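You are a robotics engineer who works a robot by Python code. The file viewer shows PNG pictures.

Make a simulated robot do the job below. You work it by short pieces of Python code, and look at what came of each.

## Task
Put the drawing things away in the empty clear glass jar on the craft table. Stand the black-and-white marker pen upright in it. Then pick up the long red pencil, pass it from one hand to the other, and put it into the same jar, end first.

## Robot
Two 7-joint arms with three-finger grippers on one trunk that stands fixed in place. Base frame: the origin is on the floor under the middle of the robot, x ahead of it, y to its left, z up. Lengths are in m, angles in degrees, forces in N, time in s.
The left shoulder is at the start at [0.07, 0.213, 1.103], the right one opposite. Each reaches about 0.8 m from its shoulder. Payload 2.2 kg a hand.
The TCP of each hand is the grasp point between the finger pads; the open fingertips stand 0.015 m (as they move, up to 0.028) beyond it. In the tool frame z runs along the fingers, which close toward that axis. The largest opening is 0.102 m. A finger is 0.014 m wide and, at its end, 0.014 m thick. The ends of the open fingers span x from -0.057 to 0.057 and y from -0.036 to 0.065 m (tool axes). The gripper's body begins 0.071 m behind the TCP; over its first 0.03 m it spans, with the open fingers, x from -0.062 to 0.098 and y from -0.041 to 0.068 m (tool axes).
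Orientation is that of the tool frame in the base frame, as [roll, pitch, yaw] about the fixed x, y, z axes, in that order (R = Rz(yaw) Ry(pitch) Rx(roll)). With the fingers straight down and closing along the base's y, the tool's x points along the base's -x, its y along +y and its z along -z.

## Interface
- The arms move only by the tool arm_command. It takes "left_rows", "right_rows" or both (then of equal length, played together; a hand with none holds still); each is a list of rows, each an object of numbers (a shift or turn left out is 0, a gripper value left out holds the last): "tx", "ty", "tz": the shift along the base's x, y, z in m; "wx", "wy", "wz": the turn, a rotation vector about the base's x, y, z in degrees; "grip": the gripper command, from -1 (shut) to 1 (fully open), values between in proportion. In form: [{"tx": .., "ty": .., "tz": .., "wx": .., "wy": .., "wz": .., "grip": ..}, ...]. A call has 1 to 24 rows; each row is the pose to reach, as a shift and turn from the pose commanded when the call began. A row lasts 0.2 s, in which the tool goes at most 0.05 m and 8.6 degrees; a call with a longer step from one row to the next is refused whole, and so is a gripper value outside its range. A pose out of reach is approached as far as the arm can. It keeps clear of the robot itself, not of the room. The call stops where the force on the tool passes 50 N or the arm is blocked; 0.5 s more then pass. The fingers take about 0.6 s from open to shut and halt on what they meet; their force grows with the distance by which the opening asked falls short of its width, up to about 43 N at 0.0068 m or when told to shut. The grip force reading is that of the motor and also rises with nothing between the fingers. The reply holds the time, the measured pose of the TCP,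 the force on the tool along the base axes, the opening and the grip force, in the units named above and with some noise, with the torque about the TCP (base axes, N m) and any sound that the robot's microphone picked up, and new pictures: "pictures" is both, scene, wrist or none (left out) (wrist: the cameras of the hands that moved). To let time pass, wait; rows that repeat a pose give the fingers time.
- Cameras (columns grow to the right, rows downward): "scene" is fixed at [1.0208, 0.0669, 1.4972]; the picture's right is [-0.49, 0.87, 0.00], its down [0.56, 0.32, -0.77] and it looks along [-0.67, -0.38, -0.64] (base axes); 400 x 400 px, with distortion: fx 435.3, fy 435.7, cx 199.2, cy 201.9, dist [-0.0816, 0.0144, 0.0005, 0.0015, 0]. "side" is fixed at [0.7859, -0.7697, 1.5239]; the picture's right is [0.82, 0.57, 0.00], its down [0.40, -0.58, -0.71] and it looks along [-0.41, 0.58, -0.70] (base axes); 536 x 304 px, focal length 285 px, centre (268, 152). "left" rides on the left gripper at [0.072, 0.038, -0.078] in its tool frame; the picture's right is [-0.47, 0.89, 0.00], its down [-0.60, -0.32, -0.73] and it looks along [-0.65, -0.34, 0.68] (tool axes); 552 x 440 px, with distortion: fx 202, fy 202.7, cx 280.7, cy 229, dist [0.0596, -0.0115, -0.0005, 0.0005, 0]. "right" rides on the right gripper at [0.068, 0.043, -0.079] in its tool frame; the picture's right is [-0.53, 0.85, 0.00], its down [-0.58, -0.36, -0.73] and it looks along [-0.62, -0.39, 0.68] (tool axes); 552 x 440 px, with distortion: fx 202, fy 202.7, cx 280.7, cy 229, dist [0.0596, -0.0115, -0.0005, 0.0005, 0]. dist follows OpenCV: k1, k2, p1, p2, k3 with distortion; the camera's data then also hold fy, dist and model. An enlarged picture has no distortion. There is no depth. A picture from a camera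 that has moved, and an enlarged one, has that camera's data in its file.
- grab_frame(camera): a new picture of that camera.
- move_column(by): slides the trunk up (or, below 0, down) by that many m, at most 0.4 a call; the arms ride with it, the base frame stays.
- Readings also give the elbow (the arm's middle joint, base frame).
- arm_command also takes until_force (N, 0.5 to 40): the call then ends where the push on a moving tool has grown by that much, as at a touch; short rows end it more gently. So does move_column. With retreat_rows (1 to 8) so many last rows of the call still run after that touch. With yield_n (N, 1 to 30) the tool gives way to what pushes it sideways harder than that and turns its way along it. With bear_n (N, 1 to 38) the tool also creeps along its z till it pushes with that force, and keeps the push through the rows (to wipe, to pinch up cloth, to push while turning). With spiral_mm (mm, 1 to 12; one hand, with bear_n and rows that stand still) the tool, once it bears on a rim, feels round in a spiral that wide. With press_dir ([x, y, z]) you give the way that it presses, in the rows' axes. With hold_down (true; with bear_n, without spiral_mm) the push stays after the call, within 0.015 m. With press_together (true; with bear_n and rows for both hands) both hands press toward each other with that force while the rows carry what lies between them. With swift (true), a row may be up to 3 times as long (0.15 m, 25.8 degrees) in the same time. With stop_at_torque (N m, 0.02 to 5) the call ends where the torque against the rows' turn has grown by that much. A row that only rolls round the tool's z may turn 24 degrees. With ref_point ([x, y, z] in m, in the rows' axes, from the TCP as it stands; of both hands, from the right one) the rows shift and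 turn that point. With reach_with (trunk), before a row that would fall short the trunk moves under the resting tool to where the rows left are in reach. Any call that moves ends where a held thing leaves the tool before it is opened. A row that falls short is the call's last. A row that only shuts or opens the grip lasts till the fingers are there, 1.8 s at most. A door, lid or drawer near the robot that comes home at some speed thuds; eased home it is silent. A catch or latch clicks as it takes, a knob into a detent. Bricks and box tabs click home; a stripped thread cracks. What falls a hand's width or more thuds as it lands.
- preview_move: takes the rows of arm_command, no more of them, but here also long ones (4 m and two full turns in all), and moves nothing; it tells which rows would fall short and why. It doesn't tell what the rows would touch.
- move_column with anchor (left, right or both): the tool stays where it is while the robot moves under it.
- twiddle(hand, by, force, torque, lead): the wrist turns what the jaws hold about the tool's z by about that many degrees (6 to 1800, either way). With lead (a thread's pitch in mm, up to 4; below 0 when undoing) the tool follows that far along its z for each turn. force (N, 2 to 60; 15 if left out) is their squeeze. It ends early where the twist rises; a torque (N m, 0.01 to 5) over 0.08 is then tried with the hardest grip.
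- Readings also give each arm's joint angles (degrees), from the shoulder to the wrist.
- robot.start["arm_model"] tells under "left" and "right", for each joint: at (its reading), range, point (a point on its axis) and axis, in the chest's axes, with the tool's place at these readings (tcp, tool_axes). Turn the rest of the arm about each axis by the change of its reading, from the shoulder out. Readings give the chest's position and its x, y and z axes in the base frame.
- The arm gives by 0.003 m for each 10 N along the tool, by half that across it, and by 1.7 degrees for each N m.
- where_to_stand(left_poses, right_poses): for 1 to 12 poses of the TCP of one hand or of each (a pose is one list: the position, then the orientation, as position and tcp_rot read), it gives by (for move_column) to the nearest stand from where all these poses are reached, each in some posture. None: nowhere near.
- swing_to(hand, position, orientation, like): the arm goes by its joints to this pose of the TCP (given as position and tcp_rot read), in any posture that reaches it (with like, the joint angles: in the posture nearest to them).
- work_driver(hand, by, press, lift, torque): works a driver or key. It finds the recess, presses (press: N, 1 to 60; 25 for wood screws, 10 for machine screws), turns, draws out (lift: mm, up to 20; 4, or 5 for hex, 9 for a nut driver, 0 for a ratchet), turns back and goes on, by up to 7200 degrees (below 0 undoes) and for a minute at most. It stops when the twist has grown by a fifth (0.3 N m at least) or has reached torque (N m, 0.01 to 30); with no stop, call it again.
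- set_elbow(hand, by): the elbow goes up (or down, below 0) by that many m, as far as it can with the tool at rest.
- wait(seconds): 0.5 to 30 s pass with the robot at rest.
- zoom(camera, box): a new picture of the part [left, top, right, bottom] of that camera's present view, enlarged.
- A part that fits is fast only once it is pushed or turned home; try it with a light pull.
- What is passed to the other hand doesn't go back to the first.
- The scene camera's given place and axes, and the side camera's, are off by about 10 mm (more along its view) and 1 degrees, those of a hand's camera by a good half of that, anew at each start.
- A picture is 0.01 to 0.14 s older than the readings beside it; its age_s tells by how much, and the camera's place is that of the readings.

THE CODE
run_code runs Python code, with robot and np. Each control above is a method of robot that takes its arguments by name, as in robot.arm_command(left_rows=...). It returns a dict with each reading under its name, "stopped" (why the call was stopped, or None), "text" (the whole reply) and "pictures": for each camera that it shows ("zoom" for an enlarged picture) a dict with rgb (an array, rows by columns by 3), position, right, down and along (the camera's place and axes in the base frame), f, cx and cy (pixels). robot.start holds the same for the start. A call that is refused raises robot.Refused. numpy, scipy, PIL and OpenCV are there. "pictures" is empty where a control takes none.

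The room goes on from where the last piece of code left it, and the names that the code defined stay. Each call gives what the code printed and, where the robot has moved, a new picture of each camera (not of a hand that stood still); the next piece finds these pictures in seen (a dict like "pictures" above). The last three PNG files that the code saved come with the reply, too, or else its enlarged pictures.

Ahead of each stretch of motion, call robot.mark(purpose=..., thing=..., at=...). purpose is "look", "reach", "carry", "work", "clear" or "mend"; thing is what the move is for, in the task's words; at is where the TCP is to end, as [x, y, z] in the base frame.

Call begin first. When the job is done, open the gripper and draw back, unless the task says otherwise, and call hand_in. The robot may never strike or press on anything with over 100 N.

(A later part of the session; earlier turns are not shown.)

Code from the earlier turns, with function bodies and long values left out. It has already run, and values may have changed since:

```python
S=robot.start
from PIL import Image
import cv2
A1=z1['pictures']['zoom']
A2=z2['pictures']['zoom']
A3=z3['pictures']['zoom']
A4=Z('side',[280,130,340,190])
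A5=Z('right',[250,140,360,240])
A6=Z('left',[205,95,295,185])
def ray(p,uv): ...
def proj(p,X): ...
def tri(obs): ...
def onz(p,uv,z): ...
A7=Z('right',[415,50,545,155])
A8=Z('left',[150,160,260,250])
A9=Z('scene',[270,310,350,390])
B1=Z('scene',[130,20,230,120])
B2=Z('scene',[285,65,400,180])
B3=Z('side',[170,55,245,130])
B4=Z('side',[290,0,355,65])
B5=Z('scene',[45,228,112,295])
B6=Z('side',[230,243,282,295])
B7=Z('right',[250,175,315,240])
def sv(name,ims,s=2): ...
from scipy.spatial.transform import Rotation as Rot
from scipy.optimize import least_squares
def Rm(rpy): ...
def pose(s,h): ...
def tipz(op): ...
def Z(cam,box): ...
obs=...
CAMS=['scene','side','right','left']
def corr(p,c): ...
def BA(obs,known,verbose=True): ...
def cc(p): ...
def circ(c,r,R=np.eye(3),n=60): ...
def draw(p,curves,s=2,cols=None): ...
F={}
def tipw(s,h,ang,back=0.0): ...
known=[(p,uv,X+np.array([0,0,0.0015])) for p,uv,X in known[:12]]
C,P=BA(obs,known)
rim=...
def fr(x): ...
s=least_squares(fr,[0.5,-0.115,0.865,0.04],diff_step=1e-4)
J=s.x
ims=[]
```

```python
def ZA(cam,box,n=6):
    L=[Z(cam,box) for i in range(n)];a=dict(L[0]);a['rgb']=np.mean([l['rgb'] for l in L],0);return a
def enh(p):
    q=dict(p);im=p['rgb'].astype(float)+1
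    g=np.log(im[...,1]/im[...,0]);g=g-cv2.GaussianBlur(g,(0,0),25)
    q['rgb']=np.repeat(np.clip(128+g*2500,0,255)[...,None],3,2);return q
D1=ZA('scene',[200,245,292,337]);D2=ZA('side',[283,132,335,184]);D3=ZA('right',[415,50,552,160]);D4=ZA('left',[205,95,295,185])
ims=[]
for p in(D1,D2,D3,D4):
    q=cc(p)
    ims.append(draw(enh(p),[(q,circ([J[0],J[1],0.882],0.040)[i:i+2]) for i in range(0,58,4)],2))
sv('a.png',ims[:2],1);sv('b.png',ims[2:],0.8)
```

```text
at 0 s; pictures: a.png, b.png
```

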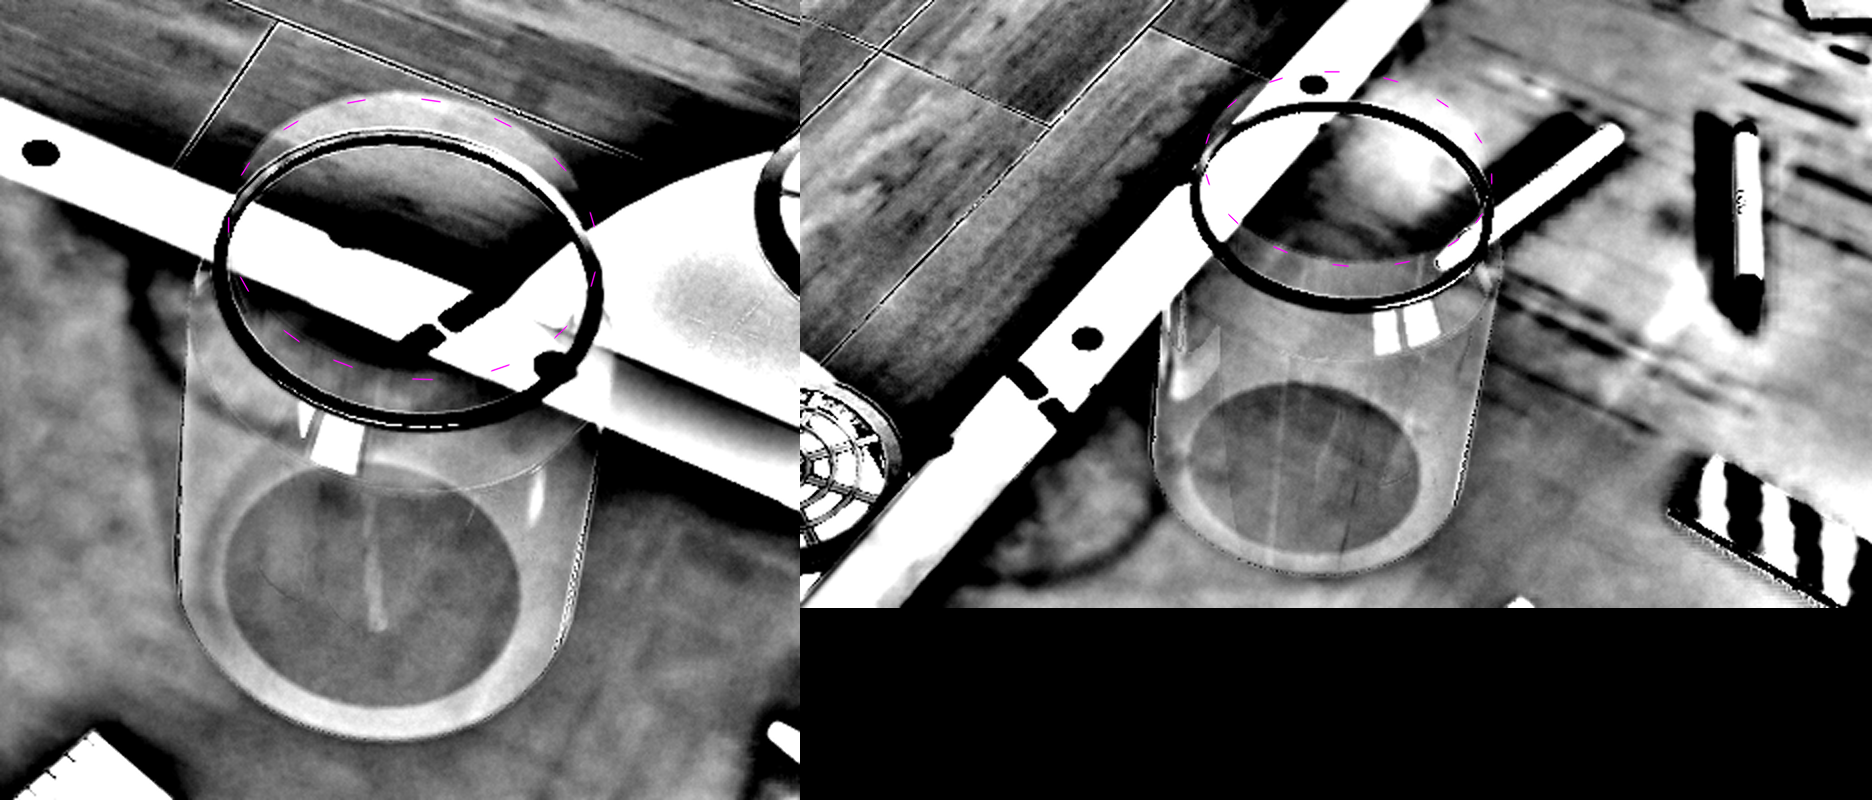

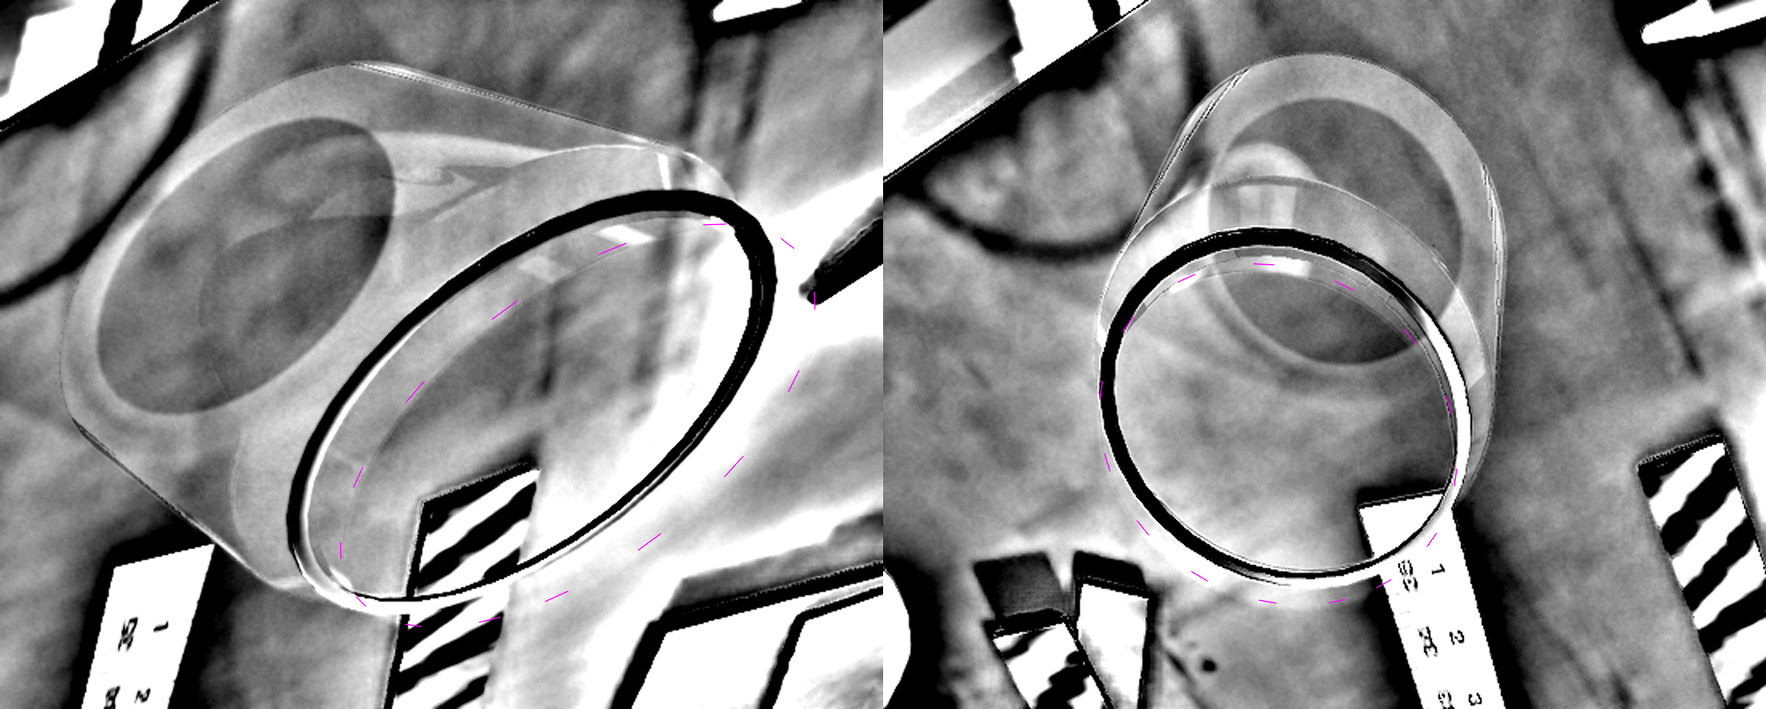

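```python
AM=S['arm_model']
def fk(h,q,chest=np.array(S['chest position']),pts=False):
    m=AM[h];R=np.eye(3);t=np.zeros(3);Ps=[]
    for i in range(7):
        a=np.array(m['axis'][i]);a/=np.linalg.norm(a);p=np.array(m['point'][i])
        Ps.append(R@p+t+chest)
        Ri=Rot.from_rotvec(a*np.radians(q[i]-m['at'][i])).as_matrix()
        t=t+R@(p-Ri@p);R=R@Ri
    out=(R@np.array(m['tcp'])+t+chest,R@np.array(m['tool_axes']).T)
    return out+(Ps,) if pts else out
def ik(h,p,R,q0,chest=np.array(S['chest position']),w=2e-5):
    rg=np.array(AM[h]['range']);q0=np.clip(q0,rg[:,0]+.01,rg[:,1]-.01)
    def f(q):
        pp,RR=fk(h,q,chest)
        return np.r_[pp-p,0.2*Rot.from_matrix(RR@R.T).as_rotvec(),w*(q-q0)]
    s=least_squares(f,q0,bounds=(rg[:,0],rg[:,1]))
    return s.x,np.linalg.norm(s.fun[:3]),np.degrees(np.linalg.norm(s.fun[3:6])/0.2)
def RV(v): return Rot.from_rotvec(np.radians(np.array(v,float))).as_matrix()
def Rz(a): return RV([0,0,a])
R0=np.diag([-1.,1,-1])
def rpy(R): return Rot.from_matrix(R).as_euler('xyz',degrees=True)
def row(p0,Rr0,p,R,g=None):
    d=np.array(p)-p0;w=np.degrees(Rot.from_matrix(R@Rr0.T).as_rotvec())
    r=dict(zip(('tx','ty','tz','wx','wy','wz'),[float(x) for x in np.r_[d,w]]))
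    if g is not None: r['grip']=float(g)
    return r
ZT=0.7563
# table edge, stapler, widths
sc=cc(S['pictures']['scene'])
print('edge',onz(sc,(100,215),ZT),onz(sc,(330,309),ZT))
print('stapler',tri([(cc(B5),(190,48)),(cc(B6),(80,175))]),onz(cc(A3),(128,215),ZT+.01),onz(cc(A3),(140,262),ZT+.01),onz(cc(A3),(225,288),ZT+.01))
Rg=Rz(-29.2)@R0;pg=np.array([0.4993,-0.5015,ZT+0.029])
q=np.array(S['right_joint angles']);print(fk('right',q)[0])
qg,e1,e2=ik('right',pg,Rg,q);print(qg,e1,e2,fk('right',qg,pts=True)[2][3])
p0,Rr0=pose(S,'right')
for psi in(60,75,90,105):
    Rj=Rz(psi-180)@RV([0,90,0])@Rz(-0.8)@Rg
    d=Rj[:,2];pj=np.array([J[0],J[1],0.905])-d*0.029
    rows=[row(p0,Rr0,pg+[0,0,0.06],Rg),row(p0,Rr0,pg,Rg),row(p0,Rr0,pg+[0,0,0.08],Rg),row(p0,Rr0,pj+[0,0,0.14],Rj),row(p0,Rr0,pj,Rj)]
    print(psi,robot.preview_move(right_rows=rows)['text'])
```

```text
edge [ 0.4088 -0.5644  0.7563] [0.4051 0.0416 0.7563]
stapler (array([ 0.5019, -0.5592,  0.7647]), [0.0018, 0.0018]) [ 0.5023 -0.5598  0.7663] [ 0.5376 -0.5846  0.7663] [ 0.6103 -0.5598  0.7663]
[ 0.3301 -0.3557  1.108 ]
[  46.0183   53.1669  -30.6991   61.3991 -121.8804   95.4303 -157.4057] 2.6066893598480108e-05 0.007485650919949594 [ 0.2253 -0.4453  0.9875]
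60 right hand would fall short: row 2, 5 (row 2: joint 1, 7 at its end (1 is at the shoulder); short by 0.004 m and 0.0 degrees; another posture of the arm reaches the last pose; with reach_with the robot looks for a place from which the rows are in reach)
75 right hand would fall short: row 2, 5 (row 2: joint 1, 7 at its end (1 is at the shoulder); short by 0.004 m and 0.0 degrees; another posture of the arm reaches the last pose; with reach_with the robot looks for a place from which the rows are in reach)
90 right hand would fall short: row 2, 4, 5 (row 2: joint 1, 7 at its end (1 is at the shoulder); short by 0.004 m and 0.0 degrees; another posture of the arm reaches the last pose; with reach_with the robot looks for a place from which the rows are in reach)
105 right hand would fall short: row 2, 4, 5 (row 2: joint 1, 7 at its end (1 is at the shoulder); short by 0.004 m and 0.0 degrees; another posture of the arm reaches the last pose; with reach_with the robot looks for a place from which the rows are in reach)
at 0 s; pictures: scene, side
```

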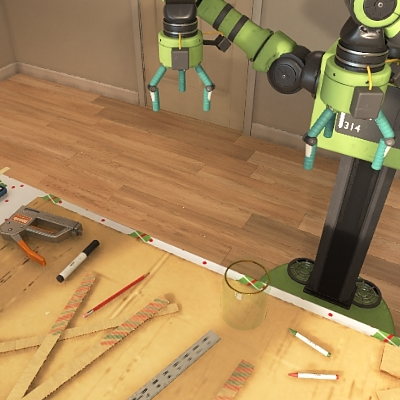

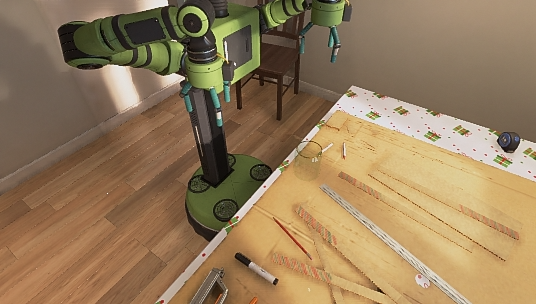

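```python
np.set_printoptions(precision=4,suppress=True,linewidth=170)
def sols(h,p,R,n=25,chest=np.array(S['chest position'])):
    rg=np.array(AM[h]['range']);rs=np.random.RandomState(0);out=[]
    for i in range(n):
        q,e1,e2=ik(h,p,R,rs.uniform(rg[:,0],rg[:,1]),chest)
        if e1<0.001 and e2<0.5: out.append((fk(h,q,chest,True)[2][3],q))
    out.sort(key=lambda a:a[0][2])
    for e,q in out: print('  ',e.round(2),q.round())
print('grasp');sols('right',pg,Rg)
for psi in(60,90):
    Rj=Rz(psi-180)@RV([0,90,0])@Rz(-0.8)@Rg
    d=Rj[:,2];pj=np.array([J[0],J[1],0.905])-d*0.029
    print(psi);sols('right',pj,Rj)
for yaw in(-29.2,90.8,-149.2):
    R=Rz(yaw)@R0
    print(yaw,robot.preview_move(right_rows=[row(p0,Rr0,pg+[0,0,0.06],R),row(p0,Rr0,pg,R)])['text'])
```

```text
grasp
   [ 0.29 -0.33  0.93] [  46.   20.   32.   61.  -11. -110.  -11.]
   [ 0.29 -0.32  0.93] [ 48.  18.  36.  61. 164. 109. 167.]
   [ 0.25 -0.4   0.94] [  40.   37.    2.   61.   27. -107.   10.]
   [ 0.25 -0.4   0.94] [  40.   38.    2.   61. -153.  107. -170.]
   [ 0.32 -0.29  0.95] [  56.   10.   54.   61.  -39. -104.  -25.]
   [ 0.33 -0.28  0.96] [ 59.   9.  59.  61. 135. 102. 153.]
   [ 0.23 -0.43  0.97] [  42.   48.  -17.   61.   47. -101.   18.]
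   [ 0.23 -0.43  0.97] [  43.   49.  -19.   61. -131.  100. -161.]
   [ 0.23 -0.44  0.98] [ 44.  51. -25.  61.  54. -97.  21.]
   [ 0.22 -0.46  1.02] [  57.   60.  -55.   61. -107.   87. -154.]
   [ 0.36 -0.26  1.03] [ 75.   4.  88.  61. -75. -86. -36.]
   [ 0.37 -0.27  1.07] [ 84.   5. 103.  61.  89.  76. 143.]
   [ 0.23 -0.47  1.07] [  80.   62.  -96.   61.  -87.   75. -152.]
   [ 0.23 -0.47  1.08] [  85.   62. -105.   61.  -82.   72. -152.]
   [ 0.26 -0.45  1.13] [ 106.   54. -147.   61.  -56.   58. -158.]
   [ 0.35 -0.33  1.15] [105.  19. 146.  61.  37.  51. 156.]
60
   [ 0.11 -0.3   0.82] [  3.  16.   9. 109. -85.  66. -34.]
   [ 0.2  -0.11  0.85] [  24.  -23.   48.  109. -117.  112.  -42.]
   [ 0.2  -0.11  0.85] [  24.  -23.   48.  109.   63. -112.  138.]
   [ 0.11 -0.39  0.86] [  3.  36.  -7. 109. 113. -45. 140.]
   [ 0.12 -0.44  0.91] [  8.  51. -22. 109. -45.  31. -55.]
   [ 0.12 -0.44  0.91] [  8.  51. -23. 109. -44.  31. -55.]
   [ 0.12 -0.44  0.91] [  8.  51. -23. 109. 136. -31. 125.]
   [ 0.13 -0.45  0.93] [ 12.  56. -30. 109. 147. -28. 116.]
   [ 0.14 -0.46  0.94] [ 15.  58. -34. 109. -27.  26. -69.]
   [ 0.14 -0.46  0.95] [ 18.  60. -39. 109. -20.  25. -75.]
   [ 0.14 -0.47  0.95] [ 18.  60. -40. 109. -18.  25. -76.]
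   [ 0.14 -0.47  0.96] [ 19.  61. -41. 109. -16.  25. -78.]
   [ 0.15 -0.47  0.96] [ 22.  62. -45. 109. -11.  24. -82.]
   [ 0.15 -0.47  0.97] [ 24.  63. -48. 109.  -7.  24. -86.]
   [ 0.15 -0.47  0.97] [ 26.  64. -51. 109.  -2.  24. -90.]
   [ 0.18 -0.48  1.01] [  47.   68.  -78.  109.   25.   26. -113.]
   [ 0.18 -0.48  1.02] [  52.   68.  -83.  109. -150.  -27.   63.]
   [ 0.2  -0.48  1.05] [  69.   68. -105.  109. -136.  -31.   52.]
   [ 0.21 -0.48  1.06] [  76.   67. -113.  109.   50.   33. -132.]
90
   [ 0.25 -0.24  0.86] [ 32.   3.  25.  75. -94. 115. -44.]
   [ 0.22 -0.33  0.87] [ 28.  24.  -4.  75. -66.  93. -48.]
   [ 0.22 -0.34  0.88] [ 28.  27.  -8.  75. 118. -90. 131.]
   [ 0.22 -0.39  0.91] [ 33.  39. -29.  75. -44.  79. -57.]
   [ 0.23 -0.4   0.93] [ 36.  42. -36.  75. 142. -76. 119.]
   [ 0.23 -0.41  0.93] [ 36.  43. -38.  75. -37.  75. -61.]
   [ 0.23 -0.41  0.93] [ 37.  43. -39.  75. -36.  75. -62.]
   [ 0.23 -0.42  0.95] [ 41.  47. -48.  75. 151. -72. 114.]
   [ 0.23 -0.42  0.96] [ 43.  48. -52.  75. -26.  71. -68.]
   [ 0.23 -0.42  0.96] [ 44.  48. -54.  75. -25.  71. -69.]
   [ 0.24 -0.42  0.96] [ 46.  49. -57.  75. -22.  71. -70.]
   [ 0.26 -0.44  1.02] [ 65.  53. -90.  75.  -0.  68. -85.]
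   [ 0.28 -0.43  1.05] [  80.   51. -114.   75. -164.  -69.   85.]
   [ 0.28 -0.42  1.07] [  85.   49. -123.   75.   22.   71.  -99.]
   [ 0.31 -0.4   1.1 ] [  96.   41. -147.   75. -139.  -77.   70.]
-29.2 right hand would fall short: row 2 (row 2: joint 1, 7 at its end (1 is at the shoulder); short by 0.004 m and 0.0 degrees; another posture of the arm reaches the last pose; with reach_with the robot looks for a place from which the rows are in reach)
90.8 right hand would fall short: row 1, 2 (row 1: joint 7 at its end (1 is at the shoulder); short by 0.258 m and 68.0 degrees; another posture of the arm reaches the last pose; with reach_with the robot looks for a place from which the rows are in reach)
-149.2 right hand would fall short: row 2 (row 2: joint 1 at its end (1 is at the shoulder); short by 0.004 m and 0.0 degrees; another posture of the arm reaches the last pose; with reach_with the robot looks for a place from which the rows are in reach)
at 0 s; pictures: scene, side
```

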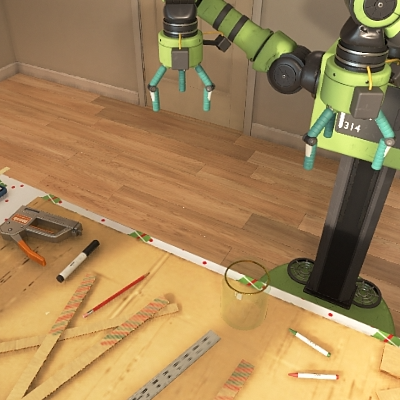

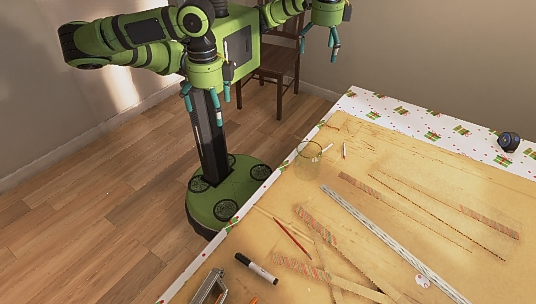

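```python
ppre=pg+[0,0,0.075]
qpre,e1,e2=ik('right',ppre,Rg,np.array([60,62,-55,65,-105,97,-154.]));print(qpre,e1,e2)
for t in np.linspace(0,1,9):
    p,R,Ps=fk('right',q+(qpre-q)*t,pts=True);print(p,rpy(R).round(),Ps[3])
# widths
def width(p,a,b,X):
    q=cc(p);return np.linalg.norm(np.cross(ray(q,a)[1],ray(q,b)[1]))*np.linalg.norm(X-q['position'])
E1=ZA('scene',[70,228,110,268],3);E2=ZA('side',[230,245,258,273],3);E3=ZA('right',[258,183,292,213],3)
sv('a.png',[E1['rgb'],E2['rgb'],E3['rgb']],1.3)
im=np.array(Image.open('a.png')).astype(float);Image.fromarray((255*(im/255)**0.6).astype(np.uint8)).save('a.png')
```

```text
[  64.0213   62.0231  -53.3379   65.6874 -106.4111   96.9908 -151.9978] 2.668165959944447e-07 0.00010811118544928239
[ 0.3301 -0.3557  1.108 ] [-180.    0.  180.] [ 0.0897 -0.4786  1.2475]
[ 0.3481 -0.4057  1.0952] [175.   4. 171.] [ 0.0783 -0.495   1.2132]
[ 0.3633 -0.4502  1.0695] [171.   5. 163.] [ 0.0761 -0.5066  1.1768]
[ 0.3788 -0.4848  1.0331] [168.   5. 156.] [ 0.0834 -0.5131  1.1411]
[ 0.3969 -0.5067  0.9904] [167.   3. 152.] [ 0.0996 -0.5142  1.1084]
[ 0.4183 -0.5162  0.9467] [167.   1. 149.] [ 0.1236 -0.51    1.0812]
[ 0.443  -0.5157  0.9075] [170.  -0. 148.] [ 0.1536 -0.5008  1.0613]
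[ 0.4702 -0.5092  0.8774] [174.  -1. 149.] [ 0.1874 -0.4867  1.05  ]
[ 0.4993 -0.5015  0.8603] [180.  -0. 151.] [ 0.2226 -0.4683  1.048 ]
at 0 s; pictures: a.png
```

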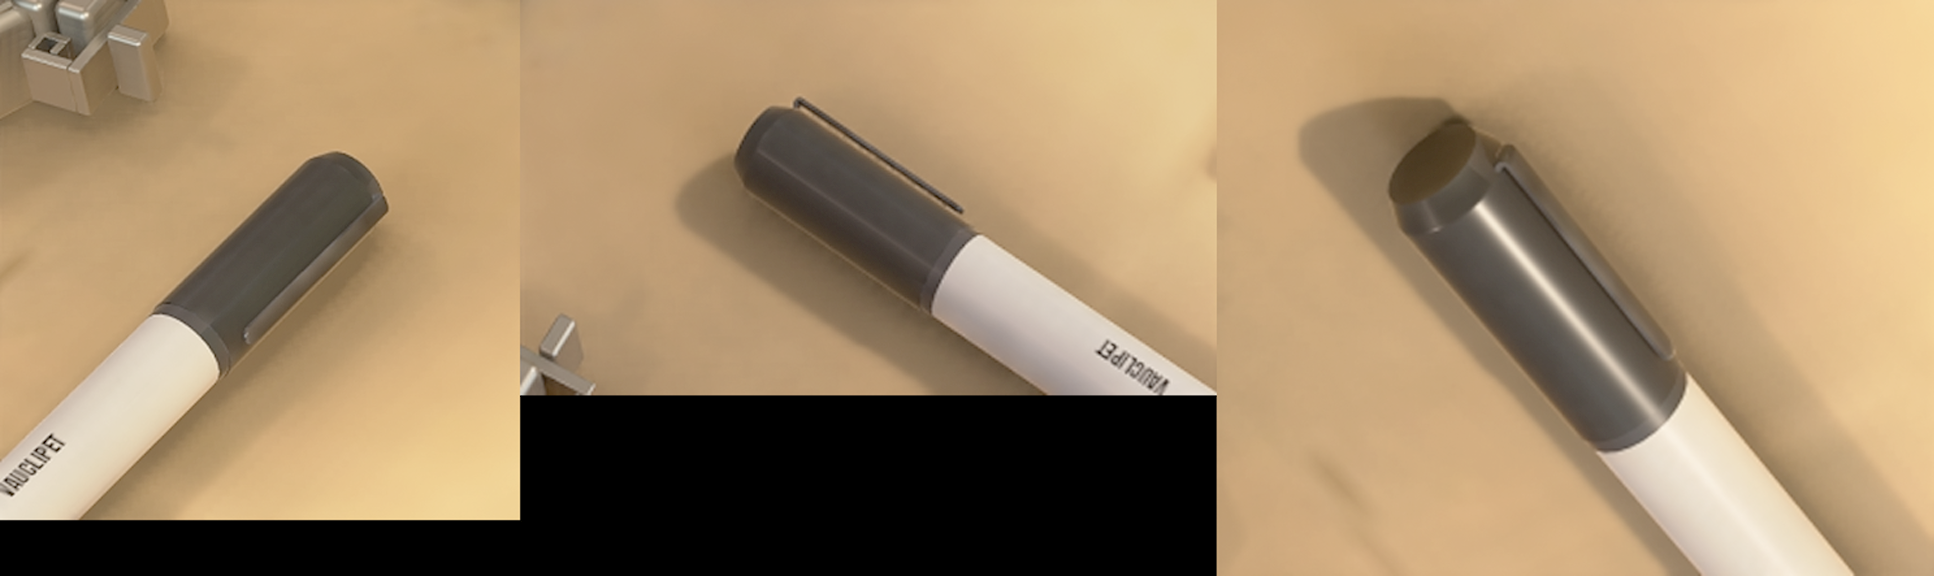

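```python
robot.mark(purpose='reach',thing='black-and-white marker pen',at=[float(x) for x in pg])
r=robot.swing_to(hand='right',position=[float(x) for x in ppre],orientation=[float(x) for x in rpy(Rg)],like=[float(x) for x in qpre])
print(r['text'])
```

```text
time: 2.8
left_position: [0.4521, -0.0134, 1.1613]
left_tcp_rot: [-180.0, 0.0, -179.9]
left_force: [0.6, 0.6, 0.5]
left_ft_torque: [0.0, 0.05, 0.0]
left_opening: 0.0997
left_grip_force: 0.0
left_joint angles: [116.9, 4.4, -75.3, 65.0, -70.7, 115.2, -111.4]
left_elbow: [0.3405, 0.2114, 1.2486]
right_position: [0.4991, -0.5008, 0.8599]
right_tcp_rot: [179.8, -0.1, 150.8]
right_force: [-0.5, -0.3, 0.6]
right_ft_torque: [-0.05, -0.04, 0.01]
right_opening: 0.0995
right_grip_force: 0.0
right_joint angles: [63.9, 62.0, -53.3, 65.7, -106.3, 97.0, -152.0]
right_elbow: [0.2235, -0.4692, 1.0498]
trunk travel left (down, up): [-0.64, 0.3]
chest position: [-0.0, -0.0001, 1.1026]
chest axes: [[1.0, 0.0, 0.0], [0.0, 1.0, 0.0], [0.0, 0.0, 1.0]]
at 3 s; pictures: scene, right, side
```

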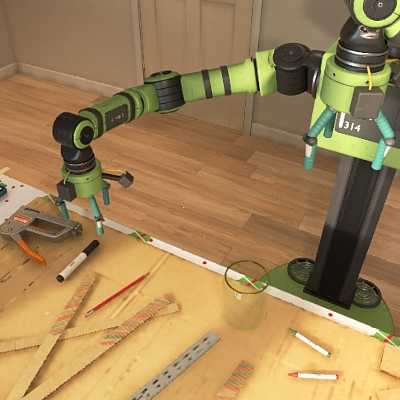

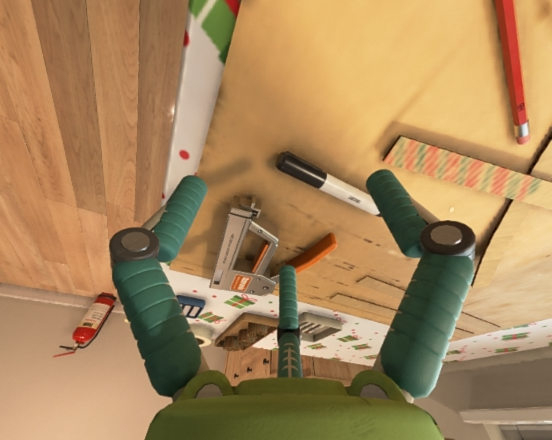

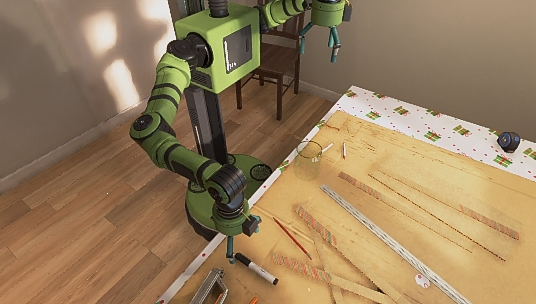

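```python
S1=r
G1=Z('right',[265,115,425,235]);G2=Z('scene',[48,180,128,260]);G3=Z('side',[215,225,285,290]);G4=Z('right',[420,100,552,225])
def cyl(a,b,rad,q):
    a=np.array(a);b=np.array(b);u=(b-a)/np.linalg.norm(b-a)
    n=np.cross(u,a-q['position']);n/=np.linalg.norm(n);R=np.array([n,np.cross(u,n),u]).T
    return [(q,circ(a,rad,R)),(q,circ(b,rad,R)),(q,np.array([a+n*rad,b+n*rad])),(q,np.array([a-n*rad,b-n*rad]))]
def cross(q,X,s=0.002): return [(q,np.array([X-e*s,X+e*s])) for e in np.eye(3)[:2]]
ims=[]
for p in(G1,G2,G3,G4):
    q=cc(p);cv=cyl(P['mcap'],P['mend'],0.009,q)+[(q,circ(tipw(S1,'right',a,0.0015),0.007)) for a in(90,210,-30)]
    for k in('c1','c2','chip','pend'): cv+=cross(q,P[k])
    ims.append(draw(p,cv,2))
sv('a.png',[ims[0],ims[1]],1);sv('b.png',[ims[2]],1);sv('c.png',[ims[3]],1)
```

```text
at 3 s; pictures: a.png, b.png, c.png
```

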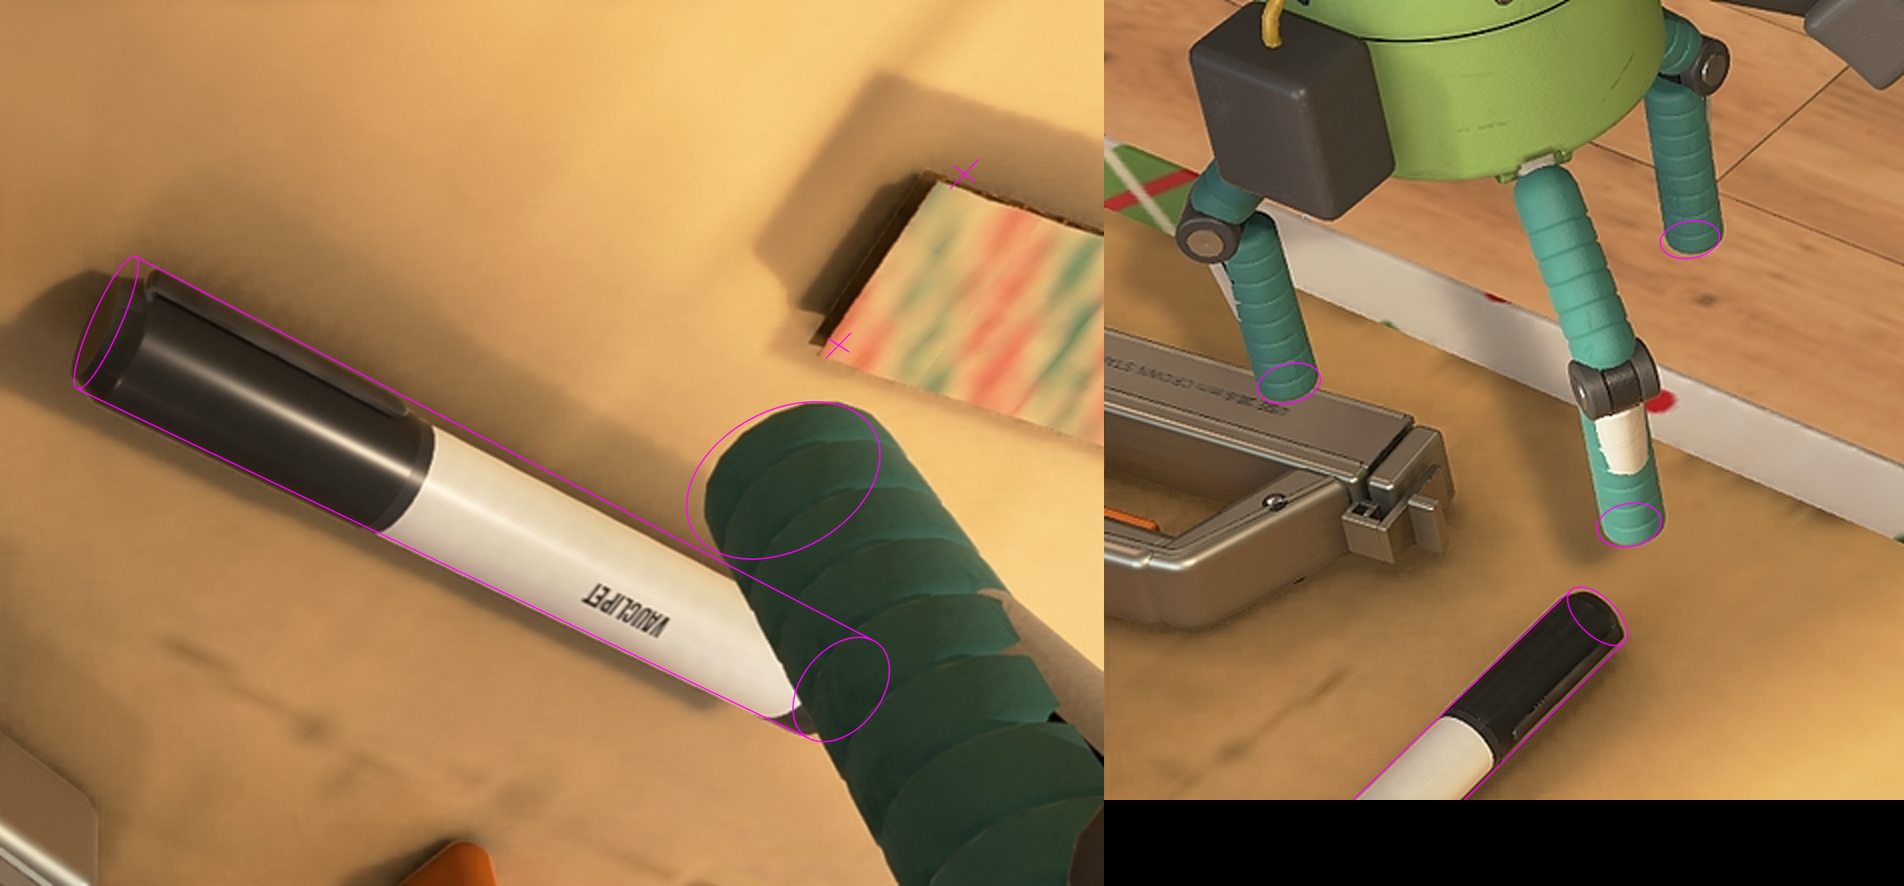

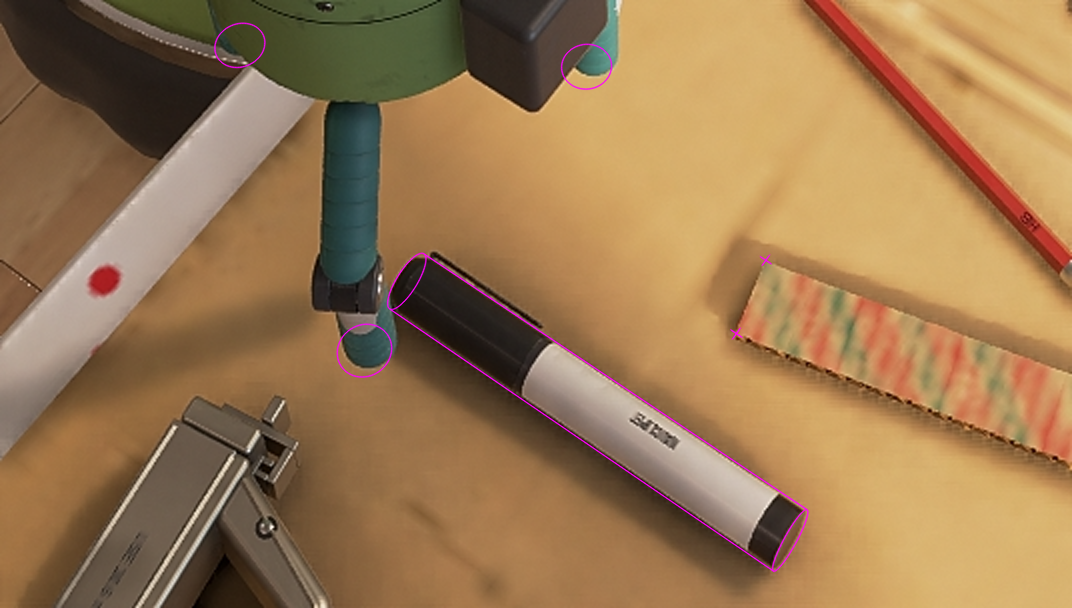

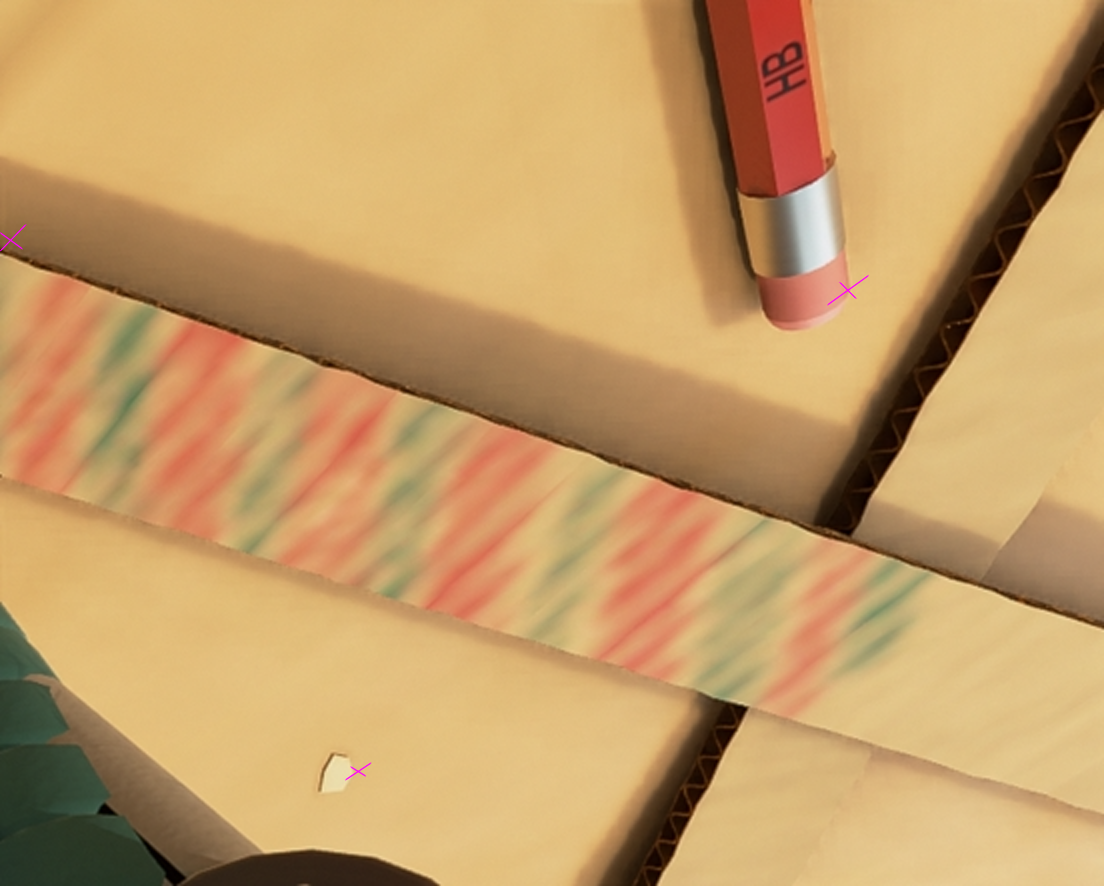

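```python
obs['mcap'].append((G1,(50.5,163)));obs['c1'].append((G1,(409.5,177)));obs['c2'].append((G1,(468.5,91)))
obs['chip'].append((G4,(168,387)));obs['pend'].append((G4,(401.5,157)))
obs['mend'].append((G3,(395.5,270)));obs['c1'].append((G3,(368,166)));obs['c2'].append((G3,(384.5,130.5)))
known+= [(G2,((1288-1104)/2,380/2),tipw(S1,'right',210,.0015)),(G2,((1632-1104)/2,524/2),tipw(S1,'right',90,.0015)),(G2,((1693-1104)/2,235/2),tipw(S1,'right',-30,.0015)),
 (G3,(370/2,343/2),tipw(S1,'right',210,.0015)),(G3,(594/2,54/2),tipw(S1,'right',90,.0015))]
def corr(p,c):
    M=np.array([p['right'],p['down'],p['along']]).T
    q=dict(p);q['position']=np.array(p['position'])+M@c[:3]
    M2=M@Rot.from_rotvec(c[3:6]).as_matrix()
    q['right'],q['down'],q['along']=M2.T
    q['f']=p['f']*(1+c[6]);q['fy']=p.get('fy',p['f'])*(1+c[6])
    return q
def BA(obs,known,verbose=True):
    keys=list(obs);X0=np.concatenate([tri(obs[k])[0] for k in keys]);N=28
    def err(p,uv,X,C):
        q=corr(p,C[p['cam']])
        return (proj(q,X)-uv)/q['f']*((X-q['position'])@q['along'])
    def f(x):
        C={c:x[7*i:7*i+7] for i,c in enumerate(CAMS)};r=[]
        for c in CAMS:
            s=1 if c in('scene','side') else 0.6
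            r+=list(C[c][:3]/(np.array([.008,.008,.015])*s))+list(C[c][3:6]/np.radians(0.7*s))+[C[c][6]/0.008]
        for p,uv,X in known: r+=list(err(p,uv,X,C)/(0.001 if p['cam'] in('scene','side') else 0.0005))
        for i,k in enumerate(keys):
            for p,uv in obs[k]: r+=list(err(p,uv,x[N+3*i:N+3+3*i],C)/0.0006)
        return np.array(r)
    s=least_squares(f,np.concatenate([np.zeros(N),X0]),loss='soft_l1',f_scale=2,x_scale=0.01)
    C={c:s.x[7*i:7*i+7] for i,c in enumerate(CAMS)}
    P={k:s.x[N+3*i:N+3+3*i] for i,k in enumerate(keys)}
    sd=np.sqrt(np.diag(np.linalg.inv(s.jac.T@s.jac)))
    if verbose:
        for c in CAMS: print(c,C[c][:3],np.degrees(C[c][3:6]),C[c][6])
        for i,k in enumerate(keys): print(k,P[k],sd[N+3*i:N+3+3*i],np.array([1000*np.linalg.norm(err(p,uv,P[k],C)) for p,uv in obs[k]]).round(1))
        print(np.array([1000*np.linalg.norm(err(p,uv,X,C)) for p,uv,X in known]).round(1))
    return C,P
C,P=BA(obs,known)
s=least_squares(fr,[0.5,-0.115,0.865,0.04],diff_step=1e-4);J=s.x;print(J)
```

```text
scene [ 0.0015 -0.0097 -0.0038] [-0.0999  0.4227  0.0842] -0.0006554791304652882
side [ 0.0011 -0.0084  0.0138] [0.4932 0.0311 0.162 ] 0.001535983654589934
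right [-0.0018 -0.0079 -0.0087] [ 0.3761 -0.1796 -0.3463] -0.005495964134512459
left [ 0.     -0.0014 -0.0021] [ 0.3863 -0.2444  0.094 ] -0.005006990082641272
ptip [ 0.5081 -0.3414  0.7558] [0.0007 0.0006 0.001 ] [0.9 0.8 0.2]
pend [ 0.6738 -0.3932  0.7573] [0.0007 0.0006 0.0009] [0.3 0.9 0.7 0.6 1.5]
mcap [ 0.4944 -0.5038  0.7611] [0.0005 0.0006 0.0009] [0.3 0.3 0.8 0.8]
mend [ 0.6294 -0.5022  0.7621] [0.0006 0.0006 0.0009] [0.6 0.5 0.4 0.2]
ruler [ 0.5709 -0.1529  0.7545] [0.0009 0.0006 0.001 ] [0.2 0.5 0.2 0.5]
ruler2 [ 0.5796 -0.1258  0.7555] [0.0009 0.0006 0.001 ] [0.2 0.2 0.1 0.1]
chip [ 0.7046 -0.4676  0.7535] [0.0007 0.0006 0.0008] [0.5 0.3 0.2 0.4 0.3]
gtip [ 0.495  -0.0157  0.7571] [0.001  0.0007 0.0012] [0.7 0.5 0.1 0.6]
c1 [ 0.5831 -0.4606  0.7589] [0.0006 0.0005 0.0008] [0.8 0.1 0.9 0.2 0.2]
c2 [ 0.578  -0.4371  0.7593] [0.0006 0.0005 0.0008] [0.5 0.9 1.1 0.4 0.9]
c3 [ 0.5503 -0.2829  0.7609] [0.0007 0.0005 0.0009] [0.7 0.7 0.2 0.3 0.4]
[1.2 1.3 0.9 0.9 0.8 0.2 2.5 1.  0.9 0.6 1.4 0.7 1.5 1.5 1.  0.2 0.1 0.2 1.  0.6 0.4 1.  1.3]
[ 0.5001 -0.1146  0.8663  0.0404]
at 3 s; pictures: none, as the robot has not moved
```

```python
from scipy.spatial.transform import Slerp
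CMD={'right':(ppre.copy(),Rg.copy()),'left':pose(S,'left')}
def brief(r,hs=('right',)):
    print('t',r['time'],'stopped',r['stopped'])
    for h in hs: print(h,*[r[h+'_'+k] for k in('position','tcp_rot','force','ft_torque','opening','grip_force','joint angles','elbow')])
    for l in r['text'].split('\n'):
        if not l.startswith(('left_','right_','time','chest axes','trunk travel')): print(l)
def mkrows(h,L): return [row(*CMD[h],*x) for x in L]
def go(right=None,left=None,**kw):
    a={}
    if right: a['right_rows']=mkrows('right',right)
    if left: a['left_rows']=mkrows('left',left)
    r=robot.arm_command(**a,**kw)
    for h,L in(('right',right),('left',left)):
        if L: CMD[h]=pose(r,h) if r['stopped'] else (np.array(L[-1][0],float),L[-1][1])
    brief(r,[h for h,L in(('right',right),('left',left)) if L]);return r
ZT=0.753
pg=np.array([0.4987,-0.5036,0.7830])
L=[(ppre+(pg-ppre)*s,Rg,g) for s,g in((0.12,0.5),(0.35,0.0),(0.6,0.0),(0.8,0.0),(0.93,0.0),(1,0.0))]
r=go(right=L);S2=r
H1=Z('right',[190,130,400,290]);H2=Z('scene',[55,210,125,280])
ims=[]
for p in(H1,H2):
    q=cc(p);cv=cyl(P['mcap'],P['mend'],0.009,q)+[(q,circ(tipw(S2,'right',a,0.0015),0.007)) for a in(90,210,-30)]
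    ims.append(draw(p,cv,2))
sv('a.png',ims,1)
```

```text
t 4.6 stopped None
right [0.4981, -0.5036, 0.782] [179.8, 0.0, 150.8] [-0.5, 0.7, -0.4] [0.02, 0.03, 0.0] 0.0485 0.1 [56.4, 59.5, -55.1, 60.9, -106.6, 86.5, -154.0] [0.2238, -0.4618, 1.018]
right joints allow a turn about the tool's z of: [330.0, -20.0]
chest position: [-0.0, -0.0001, 1.1025]
at 5 s; pictures: scene, right, side, a.png
```

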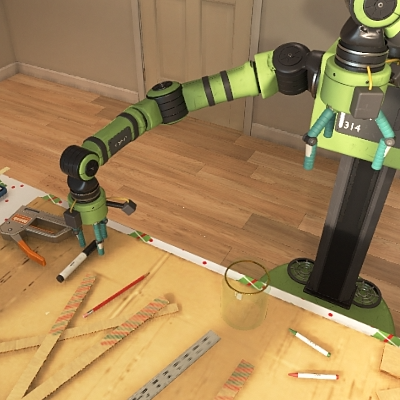

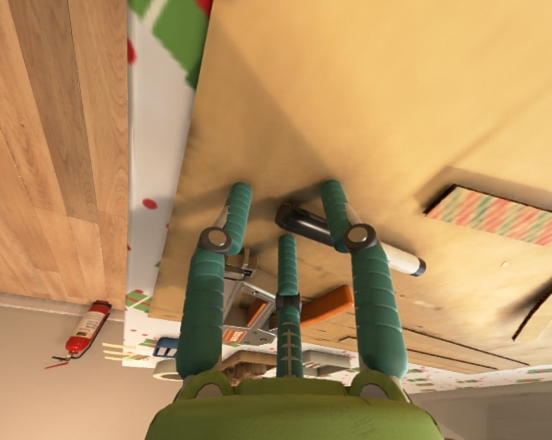

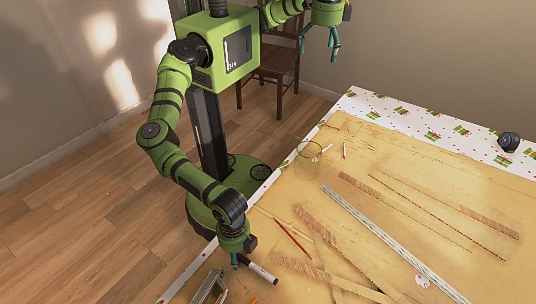

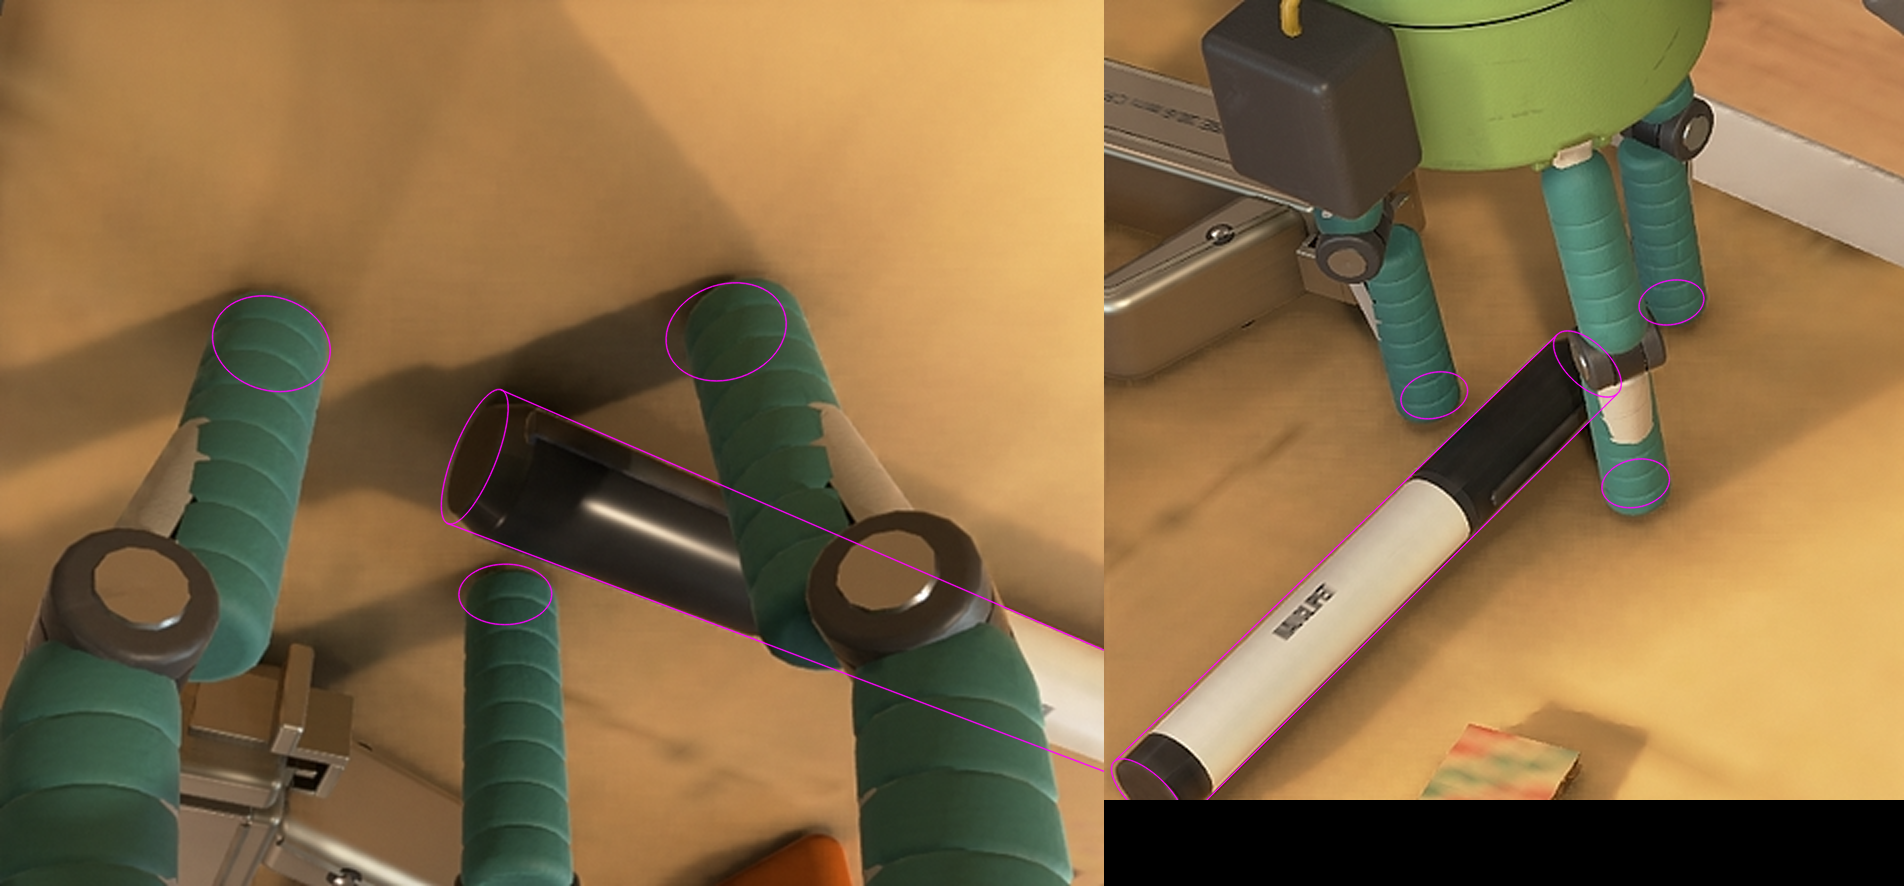

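```python
r=go(right=[(pg,Rg,-0.7)]);S3=r
H1=Z('right',[190,130,400,290]);H2=Z('scene',[55,210,125,280])
sv('a.png',[H1['rgb'],H2['rgb']],2)
```

```text
t 5.1 stopped None
right [0.4982, -0.5036, 0.782] [179.8, 0.0, 150.8] [0.1, -0.1, -0.6] [0.0, 0.0, 0.01] 0.021 34.8 [56.4, 59.5, -55.1, 60.9, -106.6, 86.5, -154.0] [0.2238, -0.4618, 1.018]
right joints allow a turn about the tool's z of: [330.0, -20.0]
chest position: [-0.0, -0.0001, 1.1025]
at 5 s; pictures: scene, right, side, a.png
```

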